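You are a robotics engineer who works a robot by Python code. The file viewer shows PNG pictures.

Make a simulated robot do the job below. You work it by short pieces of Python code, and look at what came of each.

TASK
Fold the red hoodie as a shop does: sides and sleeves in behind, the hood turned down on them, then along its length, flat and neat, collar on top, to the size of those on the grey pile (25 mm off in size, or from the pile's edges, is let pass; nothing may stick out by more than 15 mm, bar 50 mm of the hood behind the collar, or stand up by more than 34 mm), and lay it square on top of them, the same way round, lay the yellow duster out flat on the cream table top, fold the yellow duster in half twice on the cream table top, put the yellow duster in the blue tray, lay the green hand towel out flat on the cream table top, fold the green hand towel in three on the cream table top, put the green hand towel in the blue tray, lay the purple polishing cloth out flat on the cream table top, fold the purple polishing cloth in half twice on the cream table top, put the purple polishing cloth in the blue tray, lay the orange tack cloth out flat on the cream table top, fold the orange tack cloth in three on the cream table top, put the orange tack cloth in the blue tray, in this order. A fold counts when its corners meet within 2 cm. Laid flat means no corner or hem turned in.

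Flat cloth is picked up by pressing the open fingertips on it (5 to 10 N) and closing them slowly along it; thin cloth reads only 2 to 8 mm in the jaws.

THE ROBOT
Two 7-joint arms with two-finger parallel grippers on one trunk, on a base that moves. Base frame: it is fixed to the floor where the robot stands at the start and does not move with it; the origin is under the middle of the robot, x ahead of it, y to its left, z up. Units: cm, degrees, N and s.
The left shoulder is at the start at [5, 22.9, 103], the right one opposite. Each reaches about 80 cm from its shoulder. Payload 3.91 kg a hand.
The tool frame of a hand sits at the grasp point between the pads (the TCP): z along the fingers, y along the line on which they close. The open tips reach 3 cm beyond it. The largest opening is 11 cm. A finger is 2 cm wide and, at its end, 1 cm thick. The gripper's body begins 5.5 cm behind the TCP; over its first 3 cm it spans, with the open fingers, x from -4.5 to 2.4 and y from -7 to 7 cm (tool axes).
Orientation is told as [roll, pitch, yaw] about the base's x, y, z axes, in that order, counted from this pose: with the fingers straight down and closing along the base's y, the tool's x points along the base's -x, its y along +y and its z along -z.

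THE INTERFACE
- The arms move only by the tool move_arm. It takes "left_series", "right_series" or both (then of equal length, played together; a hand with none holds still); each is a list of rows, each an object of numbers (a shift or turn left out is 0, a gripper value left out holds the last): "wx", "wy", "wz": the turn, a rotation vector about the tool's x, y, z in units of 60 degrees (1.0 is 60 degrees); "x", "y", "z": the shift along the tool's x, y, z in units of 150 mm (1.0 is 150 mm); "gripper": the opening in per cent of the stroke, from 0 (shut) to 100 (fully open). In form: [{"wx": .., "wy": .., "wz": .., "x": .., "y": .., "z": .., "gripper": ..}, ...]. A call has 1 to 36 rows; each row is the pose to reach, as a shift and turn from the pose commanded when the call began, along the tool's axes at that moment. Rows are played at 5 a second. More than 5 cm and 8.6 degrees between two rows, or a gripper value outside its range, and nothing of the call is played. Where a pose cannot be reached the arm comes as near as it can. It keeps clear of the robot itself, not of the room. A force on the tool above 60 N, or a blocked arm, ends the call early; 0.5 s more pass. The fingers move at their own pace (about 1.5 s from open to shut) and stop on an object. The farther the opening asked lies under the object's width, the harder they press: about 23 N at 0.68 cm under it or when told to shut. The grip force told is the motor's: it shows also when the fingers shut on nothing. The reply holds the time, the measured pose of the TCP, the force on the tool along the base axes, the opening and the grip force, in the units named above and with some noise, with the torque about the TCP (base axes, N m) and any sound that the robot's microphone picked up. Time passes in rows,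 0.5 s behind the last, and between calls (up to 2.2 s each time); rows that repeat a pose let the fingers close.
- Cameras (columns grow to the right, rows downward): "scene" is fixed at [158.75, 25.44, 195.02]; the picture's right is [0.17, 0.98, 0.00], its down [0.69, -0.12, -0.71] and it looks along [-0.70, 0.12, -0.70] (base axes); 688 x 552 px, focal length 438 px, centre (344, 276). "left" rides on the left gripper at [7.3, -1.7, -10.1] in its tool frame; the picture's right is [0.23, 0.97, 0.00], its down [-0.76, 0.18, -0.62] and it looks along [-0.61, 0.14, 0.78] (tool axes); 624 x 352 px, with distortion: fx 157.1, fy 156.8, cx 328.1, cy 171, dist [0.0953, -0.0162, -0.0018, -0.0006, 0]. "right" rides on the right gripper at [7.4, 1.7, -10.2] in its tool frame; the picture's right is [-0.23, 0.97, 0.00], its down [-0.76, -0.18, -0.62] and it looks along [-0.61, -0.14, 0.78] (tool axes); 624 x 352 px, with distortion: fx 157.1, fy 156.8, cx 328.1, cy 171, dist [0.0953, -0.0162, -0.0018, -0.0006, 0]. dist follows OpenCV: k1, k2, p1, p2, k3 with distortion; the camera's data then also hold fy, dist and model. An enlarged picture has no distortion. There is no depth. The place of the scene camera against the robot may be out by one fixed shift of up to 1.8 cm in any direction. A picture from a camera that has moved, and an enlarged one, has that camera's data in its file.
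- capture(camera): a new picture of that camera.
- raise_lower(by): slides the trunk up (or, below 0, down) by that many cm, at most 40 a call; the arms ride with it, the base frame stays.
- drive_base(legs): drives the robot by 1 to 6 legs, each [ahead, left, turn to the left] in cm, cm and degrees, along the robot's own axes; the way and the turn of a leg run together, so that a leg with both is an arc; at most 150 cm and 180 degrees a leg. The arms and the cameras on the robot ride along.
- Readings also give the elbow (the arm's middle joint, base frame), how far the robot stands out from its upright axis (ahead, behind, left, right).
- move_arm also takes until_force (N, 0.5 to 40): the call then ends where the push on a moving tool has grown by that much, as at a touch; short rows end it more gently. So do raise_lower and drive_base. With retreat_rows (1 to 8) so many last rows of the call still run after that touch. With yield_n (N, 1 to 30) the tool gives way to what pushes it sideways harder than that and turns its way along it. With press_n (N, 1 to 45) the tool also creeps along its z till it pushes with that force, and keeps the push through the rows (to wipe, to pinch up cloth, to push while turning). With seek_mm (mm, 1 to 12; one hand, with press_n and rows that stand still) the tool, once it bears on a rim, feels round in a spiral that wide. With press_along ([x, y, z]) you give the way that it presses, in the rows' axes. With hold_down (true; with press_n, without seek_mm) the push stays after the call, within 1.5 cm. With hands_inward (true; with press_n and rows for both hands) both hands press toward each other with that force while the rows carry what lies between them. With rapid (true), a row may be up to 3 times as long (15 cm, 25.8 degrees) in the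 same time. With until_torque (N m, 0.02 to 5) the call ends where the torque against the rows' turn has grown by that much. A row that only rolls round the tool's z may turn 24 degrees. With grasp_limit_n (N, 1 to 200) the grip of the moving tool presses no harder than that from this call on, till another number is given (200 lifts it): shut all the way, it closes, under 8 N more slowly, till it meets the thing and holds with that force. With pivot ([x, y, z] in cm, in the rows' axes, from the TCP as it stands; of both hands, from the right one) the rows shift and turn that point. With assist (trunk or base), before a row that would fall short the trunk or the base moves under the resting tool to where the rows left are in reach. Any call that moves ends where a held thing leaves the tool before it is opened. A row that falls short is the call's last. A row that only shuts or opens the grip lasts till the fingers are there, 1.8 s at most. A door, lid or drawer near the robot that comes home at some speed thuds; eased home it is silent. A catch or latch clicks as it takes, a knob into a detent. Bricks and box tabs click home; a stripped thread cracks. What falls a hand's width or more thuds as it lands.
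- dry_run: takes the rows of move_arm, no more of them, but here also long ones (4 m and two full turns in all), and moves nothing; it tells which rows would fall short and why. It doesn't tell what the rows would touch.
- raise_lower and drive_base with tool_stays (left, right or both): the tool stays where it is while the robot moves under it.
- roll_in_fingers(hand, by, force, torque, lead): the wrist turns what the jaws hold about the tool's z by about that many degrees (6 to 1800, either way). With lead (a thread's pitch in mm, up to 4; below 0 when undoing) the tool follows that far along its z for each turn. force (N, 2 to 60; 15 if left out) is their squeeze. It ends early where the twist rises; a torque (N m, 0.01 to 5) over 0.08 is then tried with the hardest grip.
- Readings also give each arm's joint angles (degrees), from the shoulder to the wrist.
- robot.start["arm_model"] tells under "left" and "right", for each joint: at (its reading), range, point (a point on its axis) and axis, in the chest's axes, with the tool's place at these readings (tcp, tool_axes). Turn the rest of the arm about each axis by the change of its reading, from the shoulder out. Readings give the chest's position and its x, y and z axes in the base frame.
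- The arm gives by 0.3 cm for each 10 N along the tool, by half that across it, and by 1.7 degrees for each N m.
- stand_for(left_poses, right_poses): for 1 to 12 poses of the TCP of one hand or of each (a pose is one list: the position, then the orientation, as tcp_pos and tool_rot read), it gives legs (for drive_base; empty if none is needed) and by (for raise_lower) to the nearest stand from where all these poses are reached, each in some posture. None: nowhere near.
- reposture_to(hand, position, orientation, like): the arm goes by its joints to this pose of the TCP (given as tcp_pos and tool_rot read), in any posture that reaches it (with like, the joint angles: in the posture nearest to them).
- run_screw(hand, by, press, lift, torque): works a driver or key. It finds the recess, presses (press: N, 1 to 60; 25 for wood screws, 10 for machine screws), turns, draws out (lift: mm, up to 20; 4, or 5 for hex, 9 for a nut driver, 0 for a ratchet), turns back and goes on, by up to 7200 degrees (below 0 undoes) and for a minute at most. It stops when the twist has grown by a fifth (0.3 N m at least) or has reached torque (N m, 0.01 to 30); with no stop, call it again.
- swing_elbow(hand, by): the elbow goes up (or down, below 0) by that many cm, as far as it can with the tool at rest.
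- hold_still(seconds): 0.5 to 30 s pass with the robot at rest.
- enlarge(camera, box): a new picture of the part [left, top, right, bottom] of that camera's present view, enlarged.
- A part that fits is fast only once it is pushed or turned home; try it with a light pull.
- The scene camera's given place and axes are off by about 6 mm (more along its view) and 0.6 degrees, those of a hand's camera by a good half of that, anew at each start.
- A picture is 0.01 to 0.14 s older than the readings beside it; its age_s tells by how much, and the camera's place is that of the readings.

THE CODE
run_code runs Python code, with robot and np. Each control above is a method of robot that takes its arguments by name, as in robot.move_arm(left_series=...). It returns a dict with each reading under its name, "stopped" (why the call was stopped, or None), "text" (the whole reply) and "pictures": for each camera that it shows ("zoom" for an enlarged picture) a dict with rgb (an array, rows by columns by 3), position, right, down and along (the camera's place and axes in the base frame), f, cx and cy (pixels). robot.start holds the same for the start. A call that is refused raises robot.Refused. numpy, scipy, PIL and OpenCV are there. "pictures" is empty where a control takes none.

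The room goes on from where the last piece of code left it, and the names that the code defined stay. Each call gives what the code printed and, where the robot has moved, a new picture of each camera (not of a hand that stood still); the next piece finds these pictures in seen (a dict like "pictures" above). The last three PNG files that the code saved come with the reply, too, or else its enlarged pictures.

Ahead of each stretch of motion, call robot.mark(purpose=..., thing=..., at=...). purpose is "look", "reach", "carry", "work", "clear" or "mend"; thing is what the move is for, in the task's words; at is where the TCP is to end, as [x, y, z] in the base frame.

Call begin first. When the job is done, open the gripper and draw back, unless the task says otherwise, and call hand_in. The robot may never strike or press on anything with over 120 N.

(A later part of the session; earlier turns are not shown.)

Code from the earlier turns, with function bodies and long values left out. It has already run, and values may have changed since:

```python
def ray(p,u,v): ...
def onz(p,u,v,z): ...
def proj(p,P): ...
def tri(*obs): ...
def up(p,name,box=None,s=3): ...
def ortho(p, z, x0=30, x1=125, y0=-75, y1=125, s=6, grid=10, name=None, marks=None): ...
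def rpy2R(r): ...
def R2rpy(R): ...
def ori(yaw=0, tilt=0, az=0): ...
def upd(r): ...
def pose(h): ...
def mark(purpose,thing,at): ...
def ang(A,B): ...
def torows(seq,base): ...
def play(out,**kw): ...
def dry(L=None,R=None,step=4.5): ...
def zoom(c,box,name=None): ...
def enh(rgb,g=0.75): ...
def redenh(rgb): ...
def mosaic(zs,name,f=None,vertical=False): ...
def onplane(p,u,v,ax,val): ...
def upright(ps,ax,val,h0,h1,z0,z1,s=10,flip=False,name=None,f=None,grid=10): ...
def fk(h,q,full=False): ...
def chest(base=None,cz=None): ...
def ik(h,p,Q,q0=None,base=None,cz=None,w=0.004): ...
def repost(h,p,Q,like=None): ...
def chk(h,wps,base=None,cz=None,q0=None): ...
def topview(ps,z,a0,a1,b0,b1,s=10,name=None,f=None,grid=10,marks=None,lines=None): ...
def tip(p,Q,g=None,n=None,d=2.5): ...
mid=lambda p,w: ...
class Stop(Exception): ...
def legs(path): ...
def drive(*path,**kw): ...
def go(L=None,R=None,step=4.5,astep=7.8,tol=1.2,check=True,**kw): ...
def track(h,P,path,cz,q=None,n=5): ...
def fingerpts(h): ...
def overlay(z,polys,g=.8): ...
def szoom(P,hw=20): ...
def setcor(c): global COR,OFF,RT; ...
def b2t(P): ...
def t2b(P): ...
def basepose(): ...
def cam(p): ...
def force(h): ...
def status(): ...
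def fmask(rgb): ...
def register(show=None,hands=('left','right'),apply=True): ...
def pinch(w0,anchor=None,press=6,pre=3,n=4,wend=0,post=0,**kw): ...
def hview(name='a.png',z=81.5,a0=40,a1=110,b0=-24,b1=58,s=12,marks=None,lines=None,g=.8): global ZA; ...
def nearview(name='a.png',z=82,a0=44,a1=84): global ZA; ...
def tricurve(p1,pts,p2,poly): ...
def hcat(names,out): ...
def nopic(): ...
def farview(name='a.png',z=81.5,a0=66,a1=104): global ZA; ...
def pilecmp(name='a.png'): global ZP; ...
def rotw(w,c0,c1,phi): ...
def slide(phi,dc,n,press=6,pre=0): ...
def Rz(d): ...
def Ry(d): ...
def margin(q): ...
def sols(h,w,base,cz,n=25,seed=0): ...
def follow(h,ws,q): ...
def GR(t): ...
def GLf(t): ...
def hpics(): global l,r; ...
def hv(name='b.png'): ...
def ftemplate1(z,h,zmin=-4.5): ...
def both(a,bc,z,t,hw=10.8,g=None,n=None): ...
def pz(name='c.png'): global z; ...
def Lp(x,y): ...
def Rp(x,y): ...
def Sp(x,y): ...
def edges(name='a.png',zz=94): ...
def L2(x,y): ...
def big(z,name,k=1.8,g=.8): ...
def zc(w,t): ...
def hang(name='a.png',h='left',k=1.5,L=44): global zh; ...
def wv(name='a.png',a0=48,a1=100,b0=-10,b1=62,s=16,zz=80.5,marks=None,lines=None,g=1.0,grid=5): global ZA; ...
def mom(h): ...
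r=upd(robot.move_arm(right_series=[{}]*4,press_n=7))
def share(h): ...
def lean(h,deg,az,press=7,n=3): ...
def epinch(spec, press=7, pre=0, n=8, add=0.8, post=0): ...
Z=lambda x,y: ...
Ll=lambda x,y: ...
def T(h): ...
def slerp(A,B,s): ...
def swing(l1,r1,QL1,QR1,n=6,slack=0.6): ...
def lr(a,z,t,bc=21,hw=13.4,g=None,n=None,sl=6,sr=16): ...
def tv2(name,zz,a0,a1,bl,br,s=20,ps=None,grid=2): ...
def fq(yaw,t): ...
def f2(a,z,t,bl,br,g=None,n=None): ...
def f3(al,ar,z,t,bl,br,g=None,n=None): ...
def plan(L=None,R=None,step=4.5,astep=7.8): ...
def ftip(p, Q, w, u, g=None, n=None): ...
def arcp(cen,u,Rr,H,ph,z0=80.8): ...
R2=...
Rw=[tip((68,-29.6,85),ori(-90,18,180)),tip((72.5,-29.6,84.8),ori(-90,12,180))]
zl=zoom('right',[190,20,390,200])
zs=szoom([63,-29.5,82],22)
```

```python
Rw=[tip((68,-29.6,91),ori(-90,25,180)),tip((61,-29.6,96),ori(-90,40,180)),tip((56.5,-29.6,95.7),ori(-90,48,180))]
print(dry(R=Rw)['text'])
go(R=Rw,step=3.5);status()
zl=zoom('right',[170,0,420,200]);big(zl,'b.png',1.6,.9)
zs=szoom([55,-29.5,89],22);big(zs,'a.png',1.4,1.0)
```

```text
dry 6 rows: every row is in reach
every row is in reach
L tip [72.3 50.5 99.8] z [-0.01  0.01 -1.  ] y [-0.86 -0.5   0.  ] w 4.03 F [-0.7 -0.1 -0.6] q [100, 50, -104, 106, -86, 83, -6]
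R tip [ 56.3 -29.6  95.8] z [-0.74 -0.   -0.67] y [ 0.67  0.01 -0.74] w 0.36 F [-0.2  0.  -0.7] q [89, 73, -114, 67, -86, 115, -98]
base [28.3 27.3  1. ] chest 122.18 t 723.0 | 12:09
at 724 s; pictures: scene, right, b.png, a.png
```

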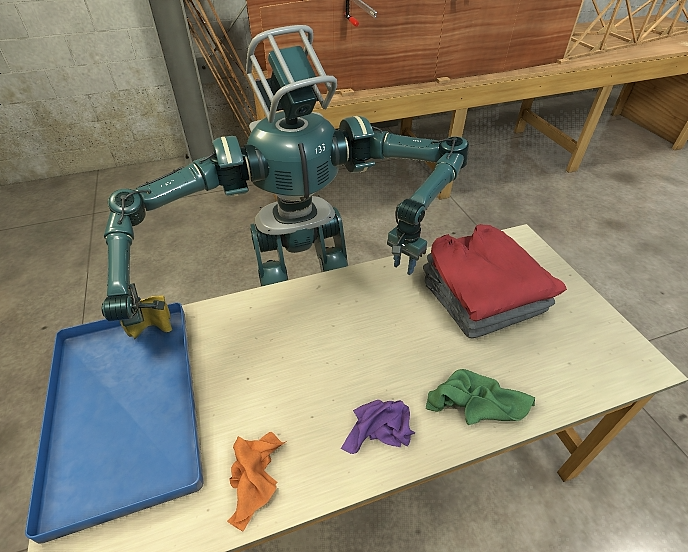

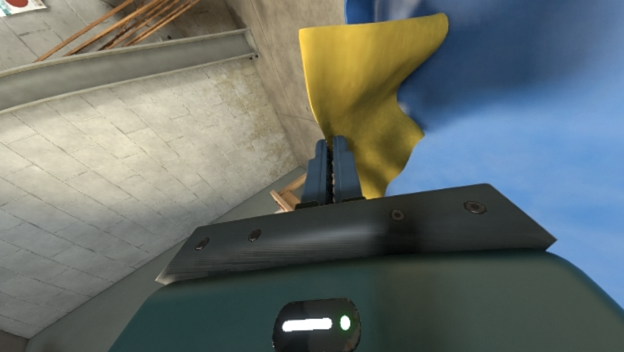

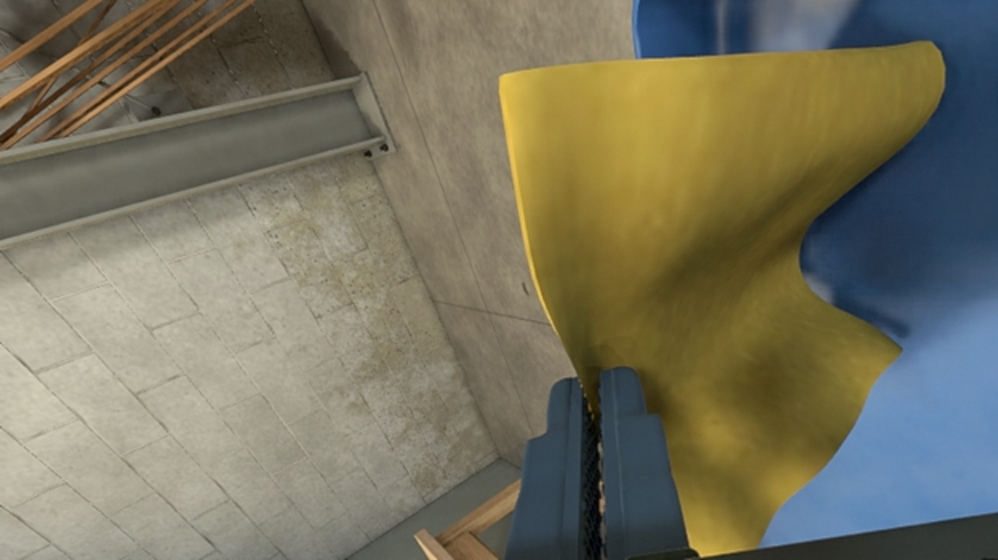

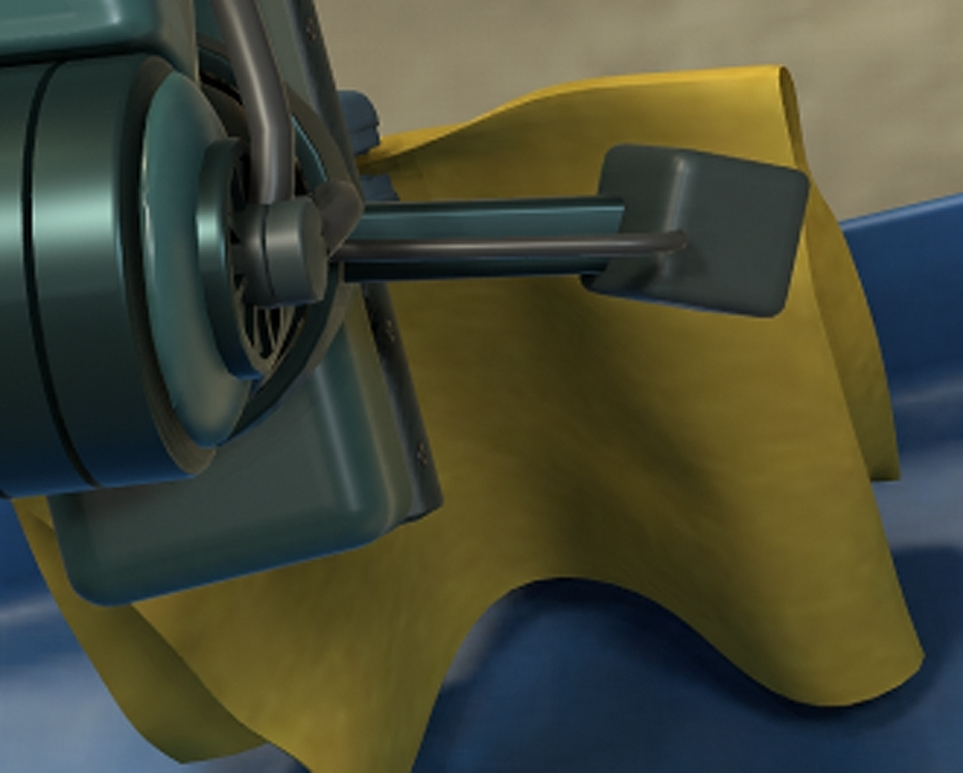

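```python
print(tri((zs,922/1.4,660/1.4),(zl,933/1.6,42/1.6)))
print(tri((zs,782/1.4,66/1.4),(zl,500/1.6,76/1.6)))
zs=szoom([55,-31,88],27);big(zs,'a.png',1.4,0.8)
```

```text
(array([ 60.42107941, -23.16684477,  85.14099246]), [0.1, 0.1])
(array([ 57.69809699, -21.85734539,  97.25444641]), [0.45, 0.45])
at 726 s; pictures: a.png
```

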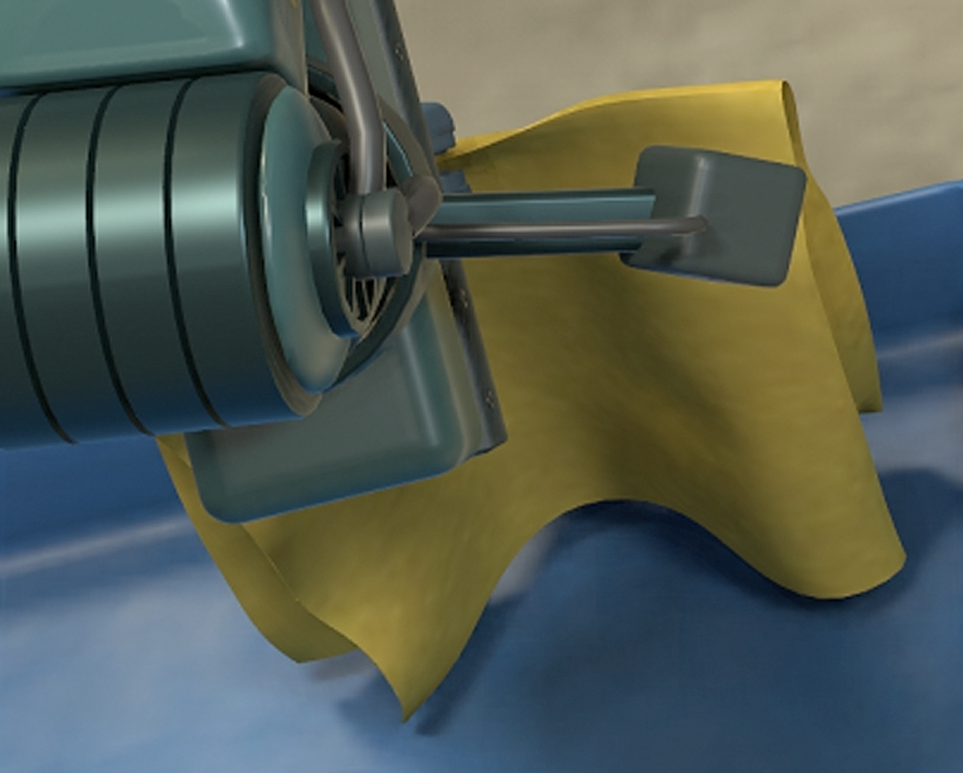

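```python
Rw=[tip((52,-29.6,100),ori(-90,30,180)),tip((45,-29.6,100),ori(-90,15,180)),tip((43,-29.6,96),ori(-90,10,180)),tip((48,-29.6,92.5),ori(-90,18,180)),tip((54,-29.6,89),ori(-90,28,180)),tip((59.5,-29.6,85.5),ori(-90,34,180)),tip((63.5,-29.6,83.2),ori(-90,35,180)),tip((66.5,-29.6,82.4),ori(-90,30,180))]
print(dry(R=Rw)['text'])
go(R=Rw,step=3);status()
zl=zoom('right',[170,0,420,200]);big(zl,'b.png',1.6,.9)
zs=szoom([58,-29.5,82],22);big(zs,'a.png',1.4,1.0)
hpics();topview([r],81.0,48,72,-42,-18,s=30,name='c.png',grid=2);
```

```text
dry 16 rows: every row is in reach
every row is in reach
L tip [72.3 50.5 99.9] z [-0.01  0.01 -1.  ] y [-0.86 -0.5   0.  ] w 4.03 F [ 0.5 -0.2 -0.4] q [100, 50, -104, 106, -85, 83, -6]
R tip [ 66.8 -29.7  82.3] z [-0.5  -0.   -0.87] y [ 0.87 -0.01 -0.5 ] w 0.36 F [0.4 0.5 0.8] q [70, 52, -108, 33, -78, 90, -108]
base [28.3 27.3  1. ] chest 122.11 t 730.5 | 12:10
at 730 s; pictures: scene, right, b.png, a.png, c.png
```

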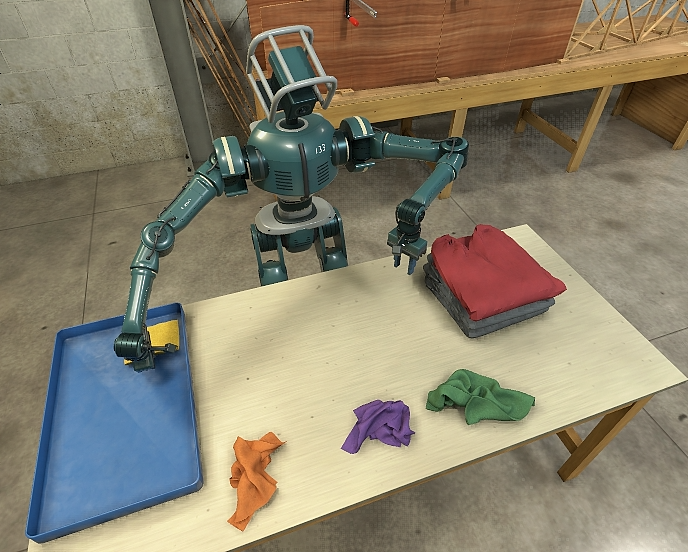

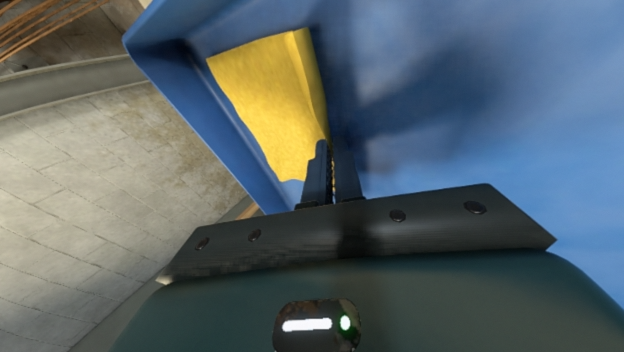

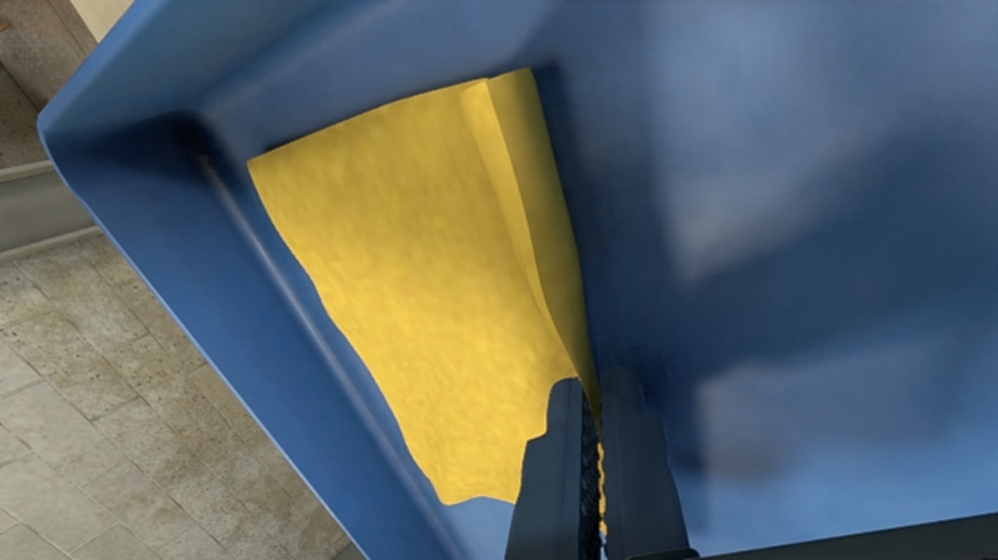

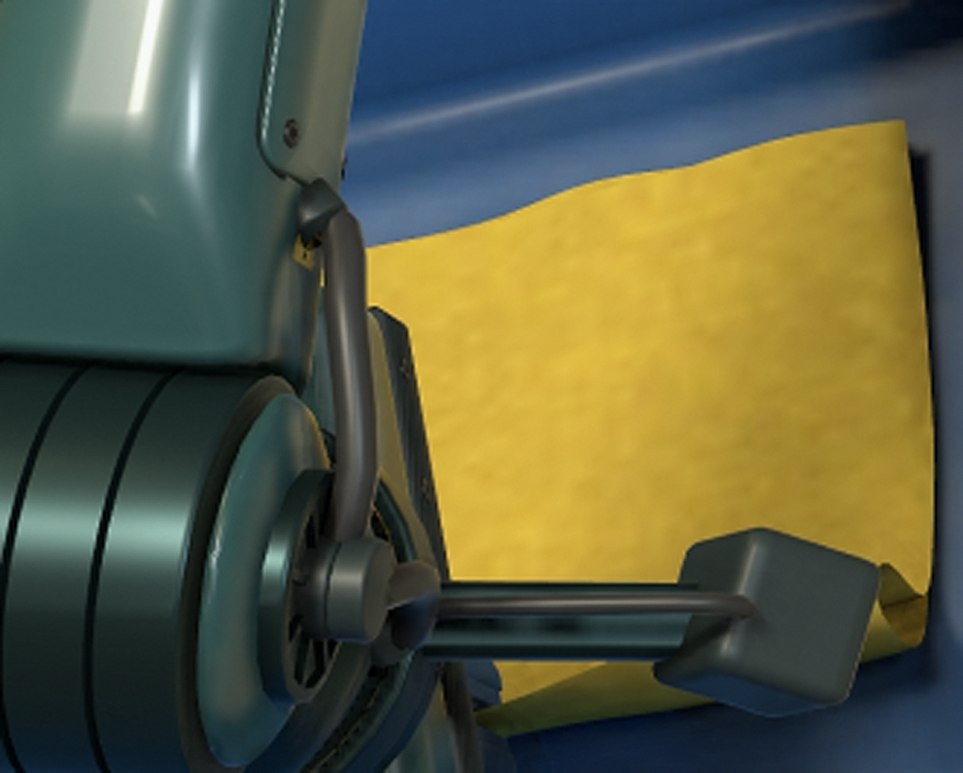

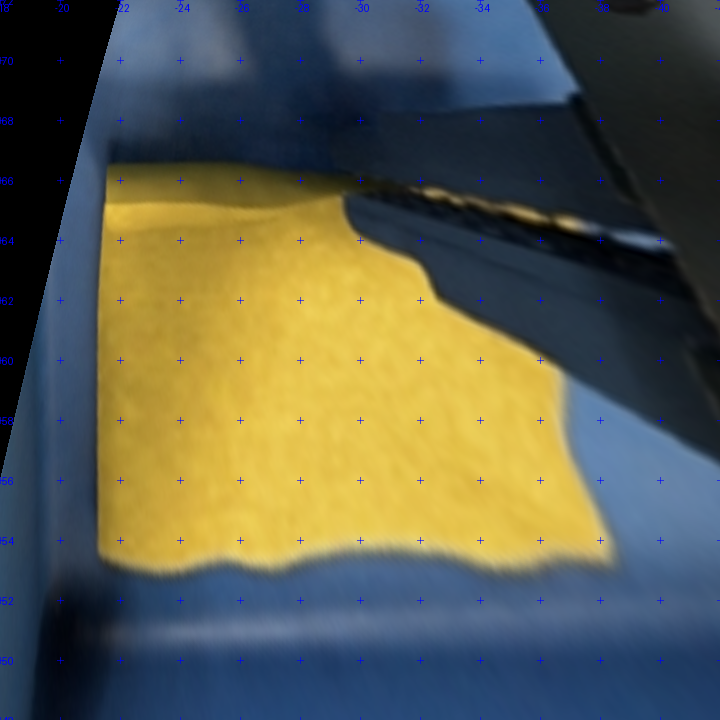

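```python
mark('clear','yellow duster',[68,-15,100])
R2=[tip((67.3,-29.6,82.5),ori(-90,25,180),1.8,3),tip((70.8,-29.6,82.2),ori(-90,10,180),2.0,3),tip((72,-29,88),ori(-90,5,180),3),tip((70,-20,96),ori(-90,0,180),4)]
print(dry(R=R2)['text'])
go(R=R2,step=3.5);status()
zs=szoom([61,-29.5,82],22);big(zs,'a.png',1.4,1.0)
hpics();topview([r],81.0,48,74,-42,-18,s=30,name='c.png',grid=2);
```

```text
dry 11 rows: every row is in reach
every row is in reach
L tip [72.3 50.5 99.8] z [-0.01  0.01 -1.  ] y [-0.86 -0.5   0.  ] w 4.03 F [ 0.4  0.8 -0.3] q [100, 50, -104, 106, -85, 83, -6]
R tip [ 69.9 -20.   96.1] z [-0. -0. -1.] y [ 1.  0. -0.] w 3.96 F [-0.  -0.8  0.4] q [92, 81, -100, 95, -90, 82, -76]
base [28.3 27.3  1. ] chest 122.1 t 733.4 | 12:11
at 733 s; pictures: scene, right, a.png, c.png
```

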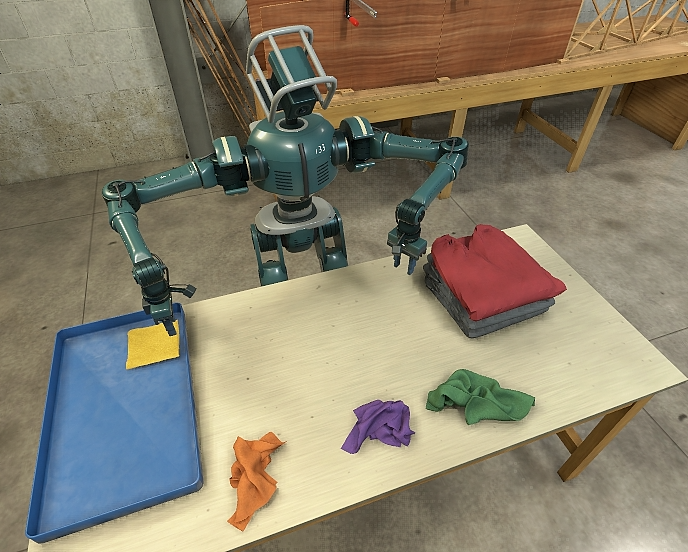

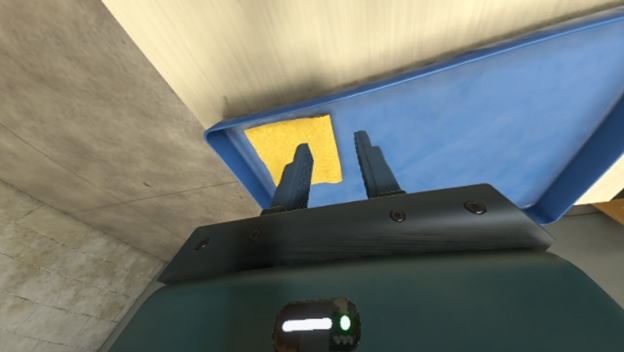

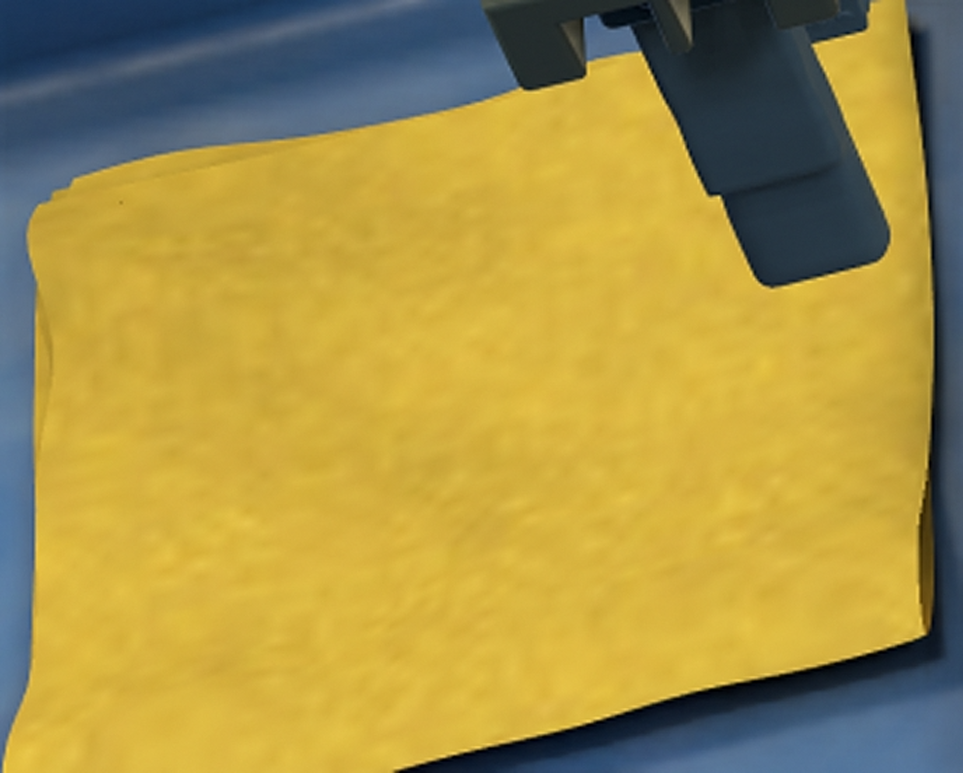

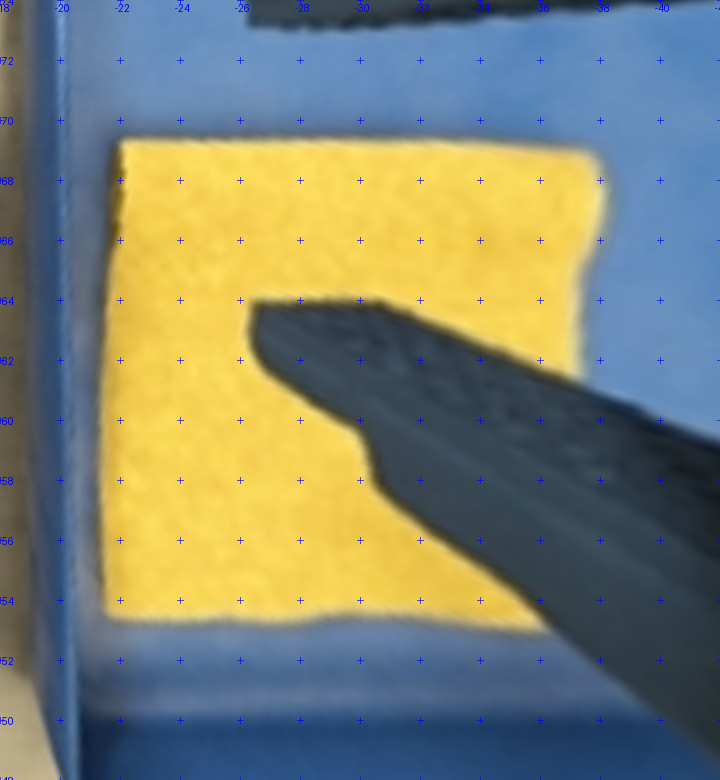

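```python
zs=szoom([111,57,82],30);big(zs,'a.png',1.6,0.7)
wv('b.png',96,126,36,78,s=24,zz=81,grid=5,g=0.75);
zs2=szoom([54,-36,81],8);big(zs2,'c.png',1.0,1.0)
```

```text
at 733 s; pictures: a.png, b.png, c.png
```

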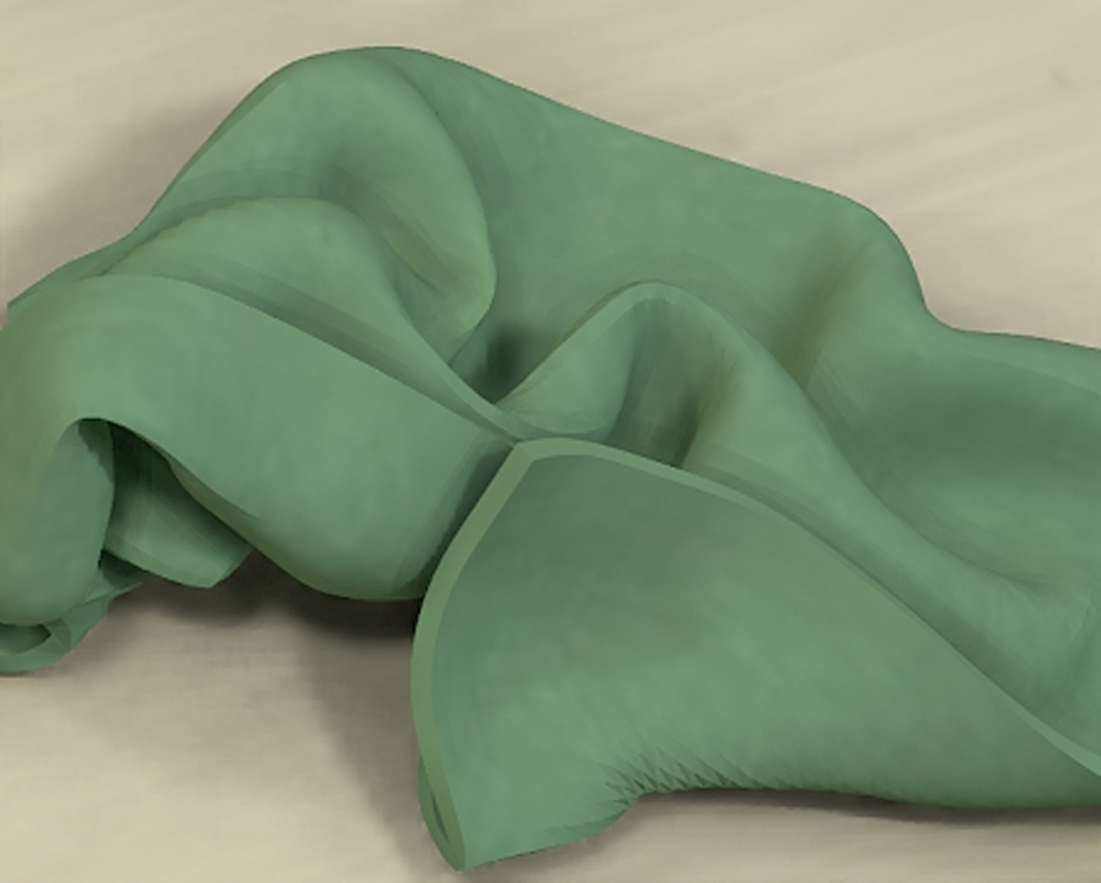

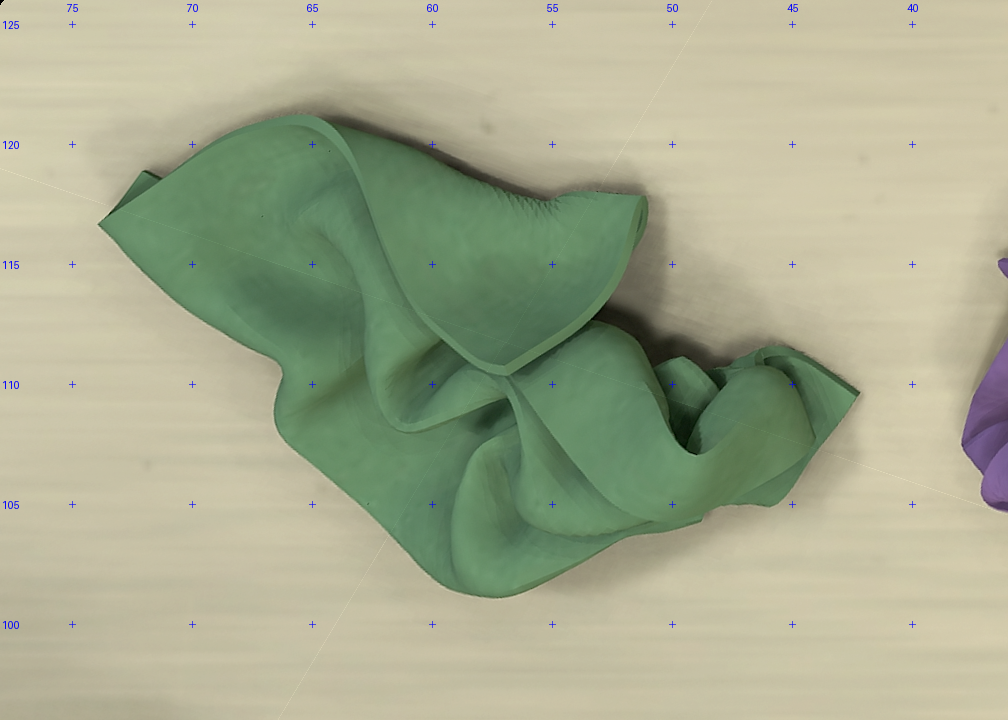

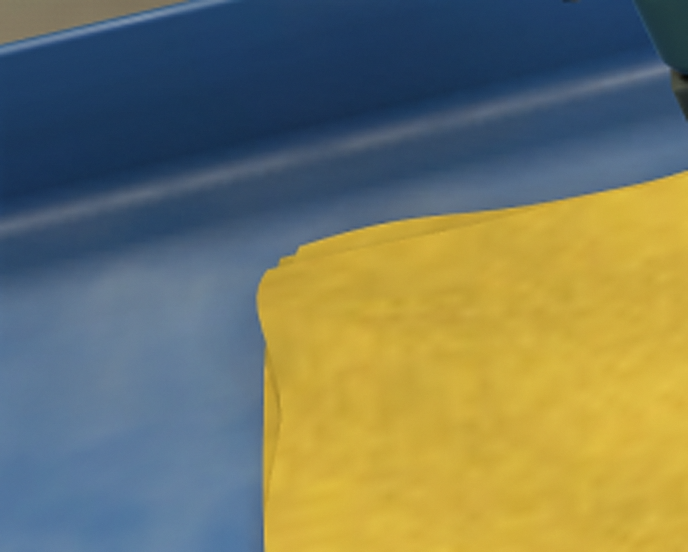

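```python
mark('reach','green hand towel',[102.5,54.5,83.5])
Lw=[tip((84,51,98),ori(155,22,5),5),tip((97.5,53.5,90),ori(180,45,5),6)]
chk('left',Lw+[tip((104,54.5,81.5),ori(180,48,5))])
print(dry(L=Lw)['text'])
go(L=Lw);status();hpics()
zl=zoom('left',[200,0,460,190]);big(zl,'b.png',1.7,.75)
```

```text
l [ 83.  51. 100.] [  94   46 -103   98 -108   68   31] err 0.0 elbow [ 56.  72. 123.]
l [96. 53. 92.] [  75   36  -97   71 -140   43   61] err 0.0 elbow [ 58.  67. 115.]
l [102.  54.  83.] [  64   10  -90   18 -121   19   29] err 0.0 elbow [ 61.  54. 109.]
dry 11 rows: every row is in reach
every row is in reach
L tip [97.3 53.3 90.2] z [ 0.7   0.05 -0.71] y [ 0.02 -1.   -0.06] w 5.95 F [ 0.4 -0.7 -0.1] q [78, 35, -101, 70, -137, 42, 62]
R tip [ 69.9 -20.   96.1] z [-0. -0. -1.] y [ 1.  0. -0.] w 3.96 F [ 0.3  0.2 -0.2] q [92, 81, -100, 95, -90, 82, -76]
base [28.3 27.3  1. ] chest 121.83 t 736.1 | 12:13
at 736 s; pictures: scene, left, b.png
```

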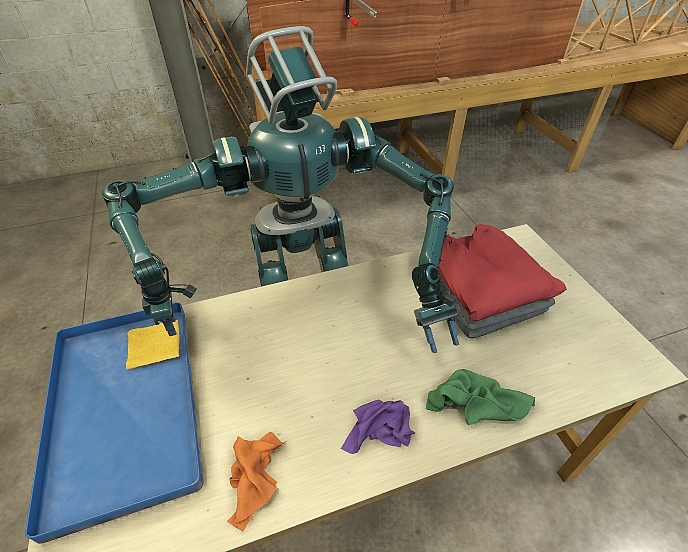

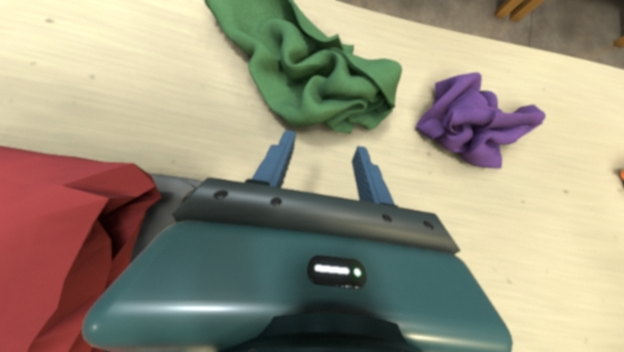

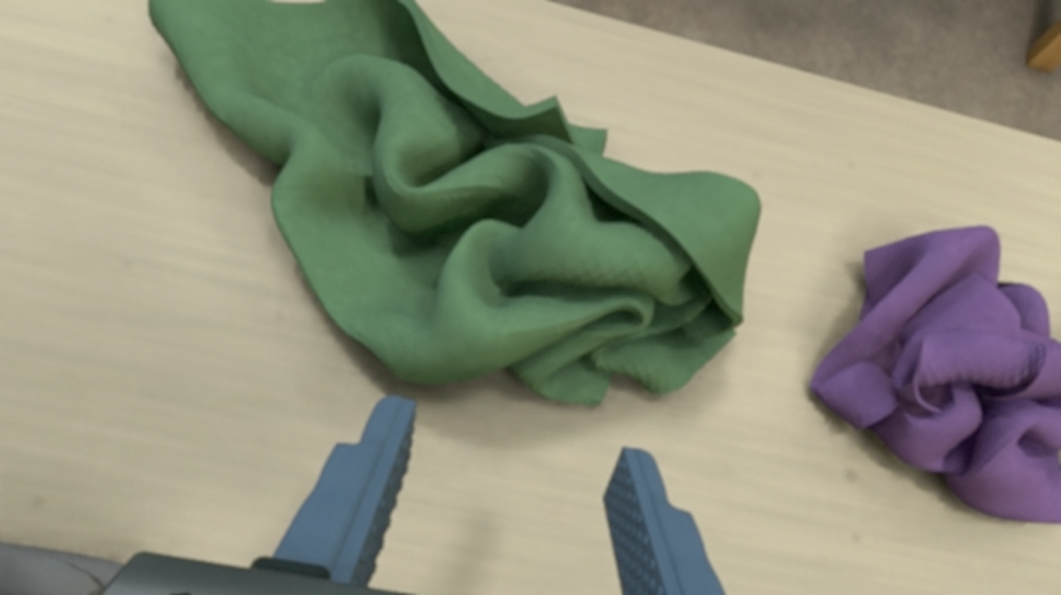

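```python
zl=zoom('left',[300,55,410,140]);big(zl,'b.png',1.8,.65)
zl0=zoom('left',[200,0,460,190])
topview([zl0,zl],81.5,96,122,38,72,s=28,name='c.png',grid=2,f=lambda x:enh(x,.7))
zs=szoom([108,48,82],16);big(zs,'a.png',1.5,0.65)
```

```text
at 736 s; pictures: b.png, c.png, a.png
```

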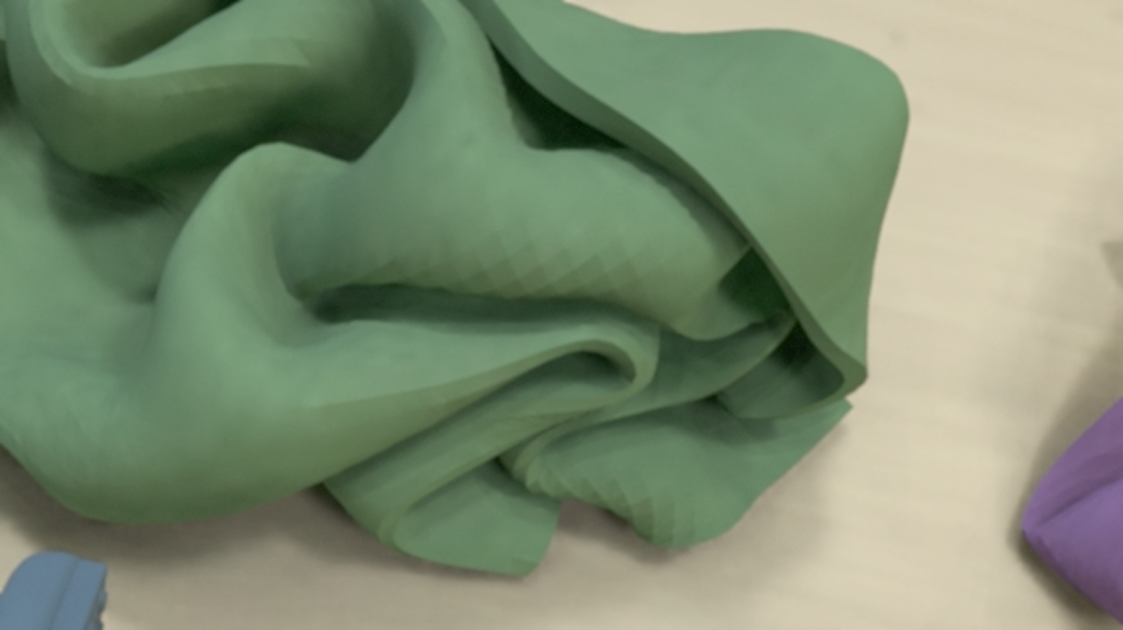

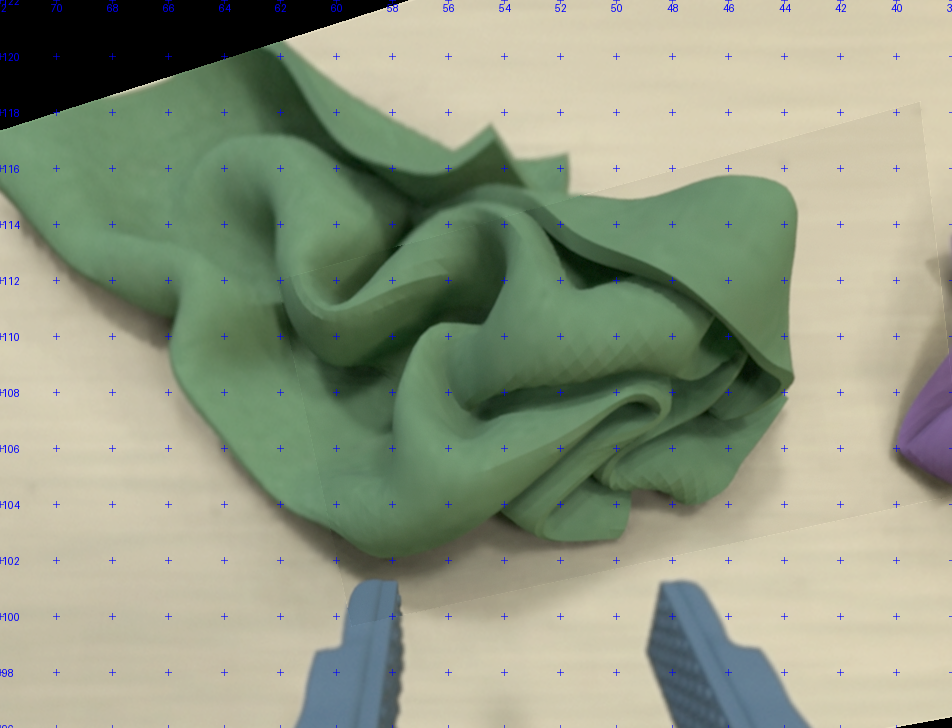

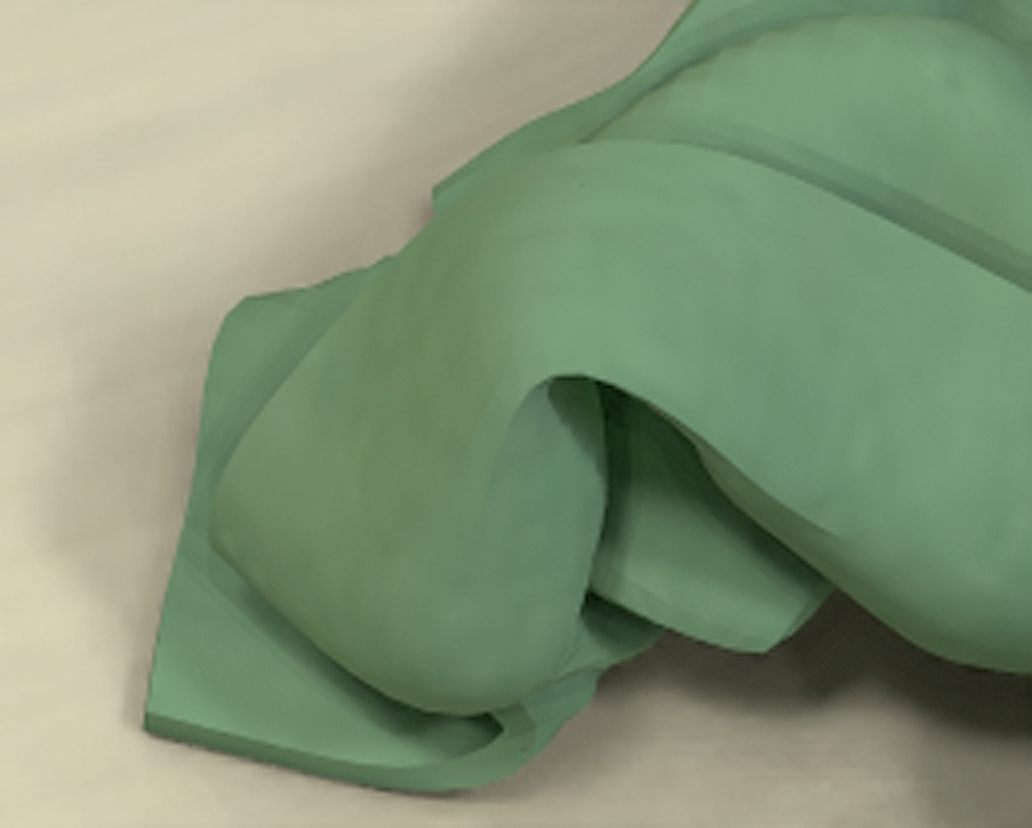

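```python
print('D',tri((zl,530/1.8,574/1.8),(zs,433/1.5,190/1.5)))
print('C',tri((zl,850/1.8,405/1.8),(zs,146/1.5,712/1.5)))
print('Cfold',tri((zl,672/1.8,548/1.8),(zs,243/1.5,298/1.5)))
zl2=zoom('left',[318,102,378,136]);big(zl2,'b.png',1.6,.6)
zs2=szoom([104,50,81.5],8);big(zs2,'a.png',1.2,0.6)
```

```text
D (array([103.60067691,  49.43164861,  79.53350121]), [0.02, 0.02])
C (array([108.90939666,  42.93168569,  79.55298649]), [0.13, 0.13])
Cfold (array([104.52793886,  46.46946725,  79.99094563]), [0.21, 0.21])
at 736 s; pictures: b.png, a.png
```

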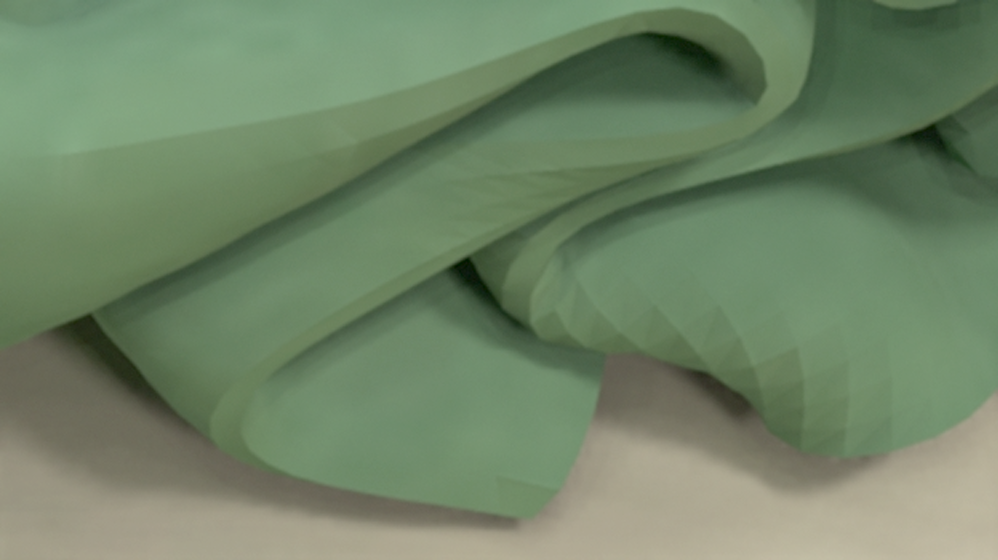

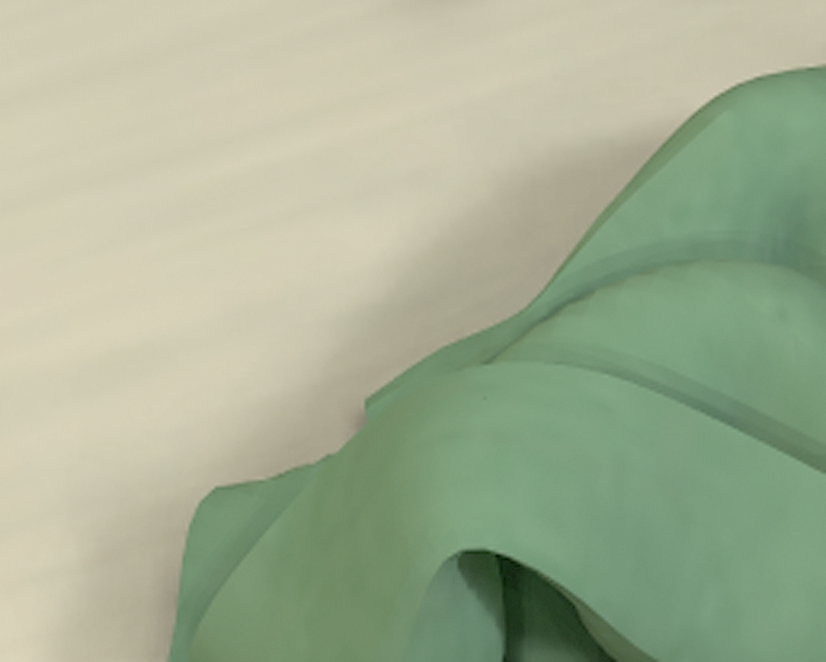

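```python
Q=ori(180,50,0)
Lw=[tip((101.6,51.4,84.5),Q,5.2)]
Le=[tip((104.5,51.1,81.15),Q,5.2)]
chk('left',Lw+Le);print(dry(L=Lw+Le)['text'])
go(L=Lw,step=3.5);status();hpics()
zl=zoom('left',[260,60,400,170]);big(zl,'b.png',1.6,.7)
topview([zl],80.6,98,112,44,58,s=50,name='c.png',grid=2,f=lambda x:enh(x,.7));
```

```text
l [100.  51.  86.] [  69   24  -99   50 -144   26   65] err 0.0 elbow [ 60.  62. 111.]
l [103.  51.  83.] [  64    7  -87   14 -117   16   24] err 0.1 elbow [ 61.  52. 108.]
dry 3 rows: left hand would fall short: row 3 (row 3: the arm is stretched; short by 0.9 cm and 0.0 degrees; the last pose is in reach with the trunk moved by -5.0 cm; with assist the robot looks for a place from which the rows are in reach)
left hand would fall short: row 3 (row 3: the arm is stretched; short by 0.9 cm and 0.0 degrees; the last pose is in reach with the trunk moved by -5.0 cm; with assist the robot looks for a place from which the rows are in reach)
L tip [101.9  51.4  84.6] z [ 0.77  0.01 -0.64] y [ 0.01 -1.   -0.  ] w 5.25 F [-0.4  0.4  0.3] q [70, 22, -101, 46, -141, 25, 63]
R tip [ 69.9 -20.   96.1] z [-0. -0. -1.] y [ 1.  0. -0.] w 3.96 F [-1.2  0.8  0.2] q [92, 81, -100, 95, -90, 82, -76]
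base [28.3 27.3  1. ] chest 121.84 t 737.2 | 12:15
at 737 s; pictures: scene, left, b.png, c.png
```

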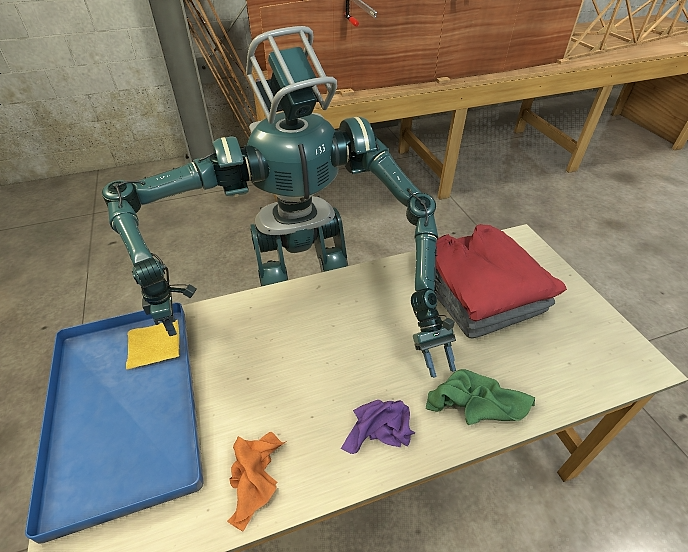

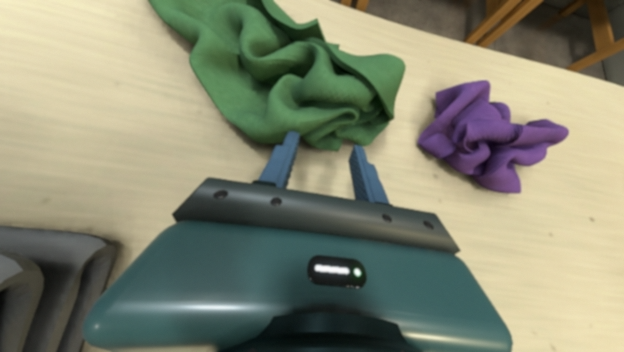

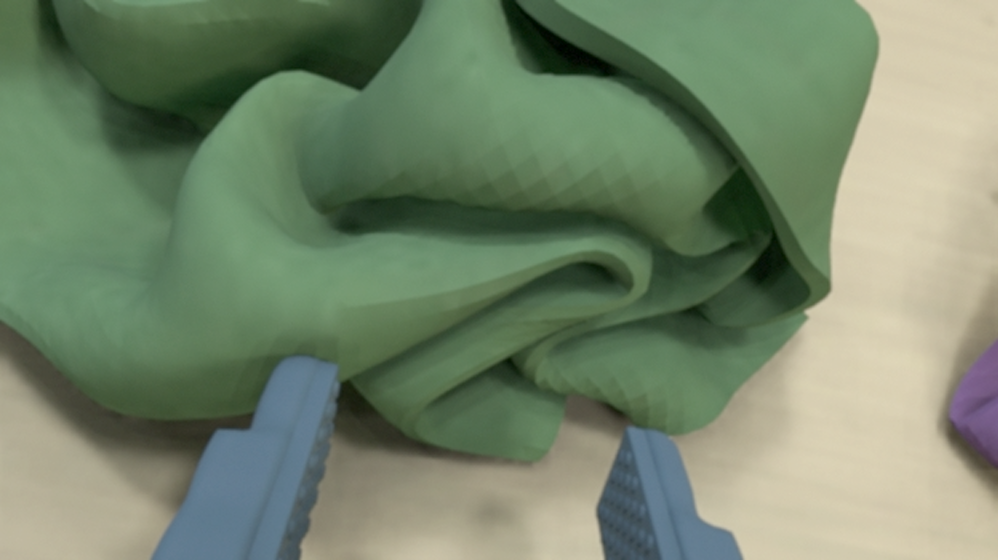

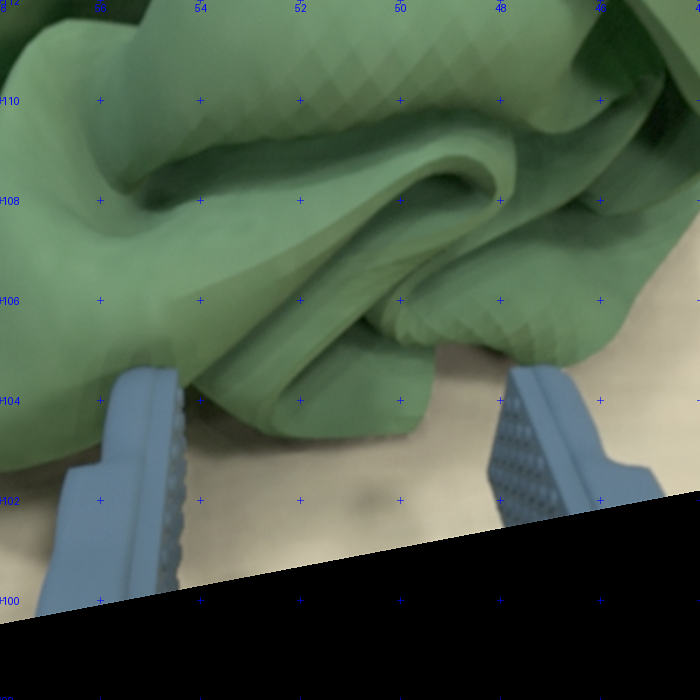

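```python
rr=upd(robot.raise_lower(by=-3));print(rr['stopped'],T('left'))
Le=[tip((104.5,51.2,81.15),Q,5.0)]
print(dry(L=Le)['text'])
go(L=Le,step=2,until_force=6);status()
zl=zoom('left',[260,60,400,170]);big(zl,'b.png',1.6,.7)
```

```text
None [101.90998168  51.32020926  81.39309216]
dry 1 rows: every row is in reach
every row is in reach
L tip [104.4  51.3  81.2] z [ 0.77 -0.   -0.64] y [-0. -1. -0.] w 5.02 F [-0.4 -0.  -0.6] q [69, 12, -102, 26, -119, 19, 42]
R tip [ 70.1 -20.1  93.1] z [-0. -0. -1.] y [ 1.  0. -0.] w 3.96 F [-0.6 -0.2 -0.2] q [96, 81, -104, 95, -90, 81, -76]
base [28.3 27.3  1. ] chest 119.01 t 739.8 | 12:15
at 740 s; pictures: scene, right, left, b.png
```

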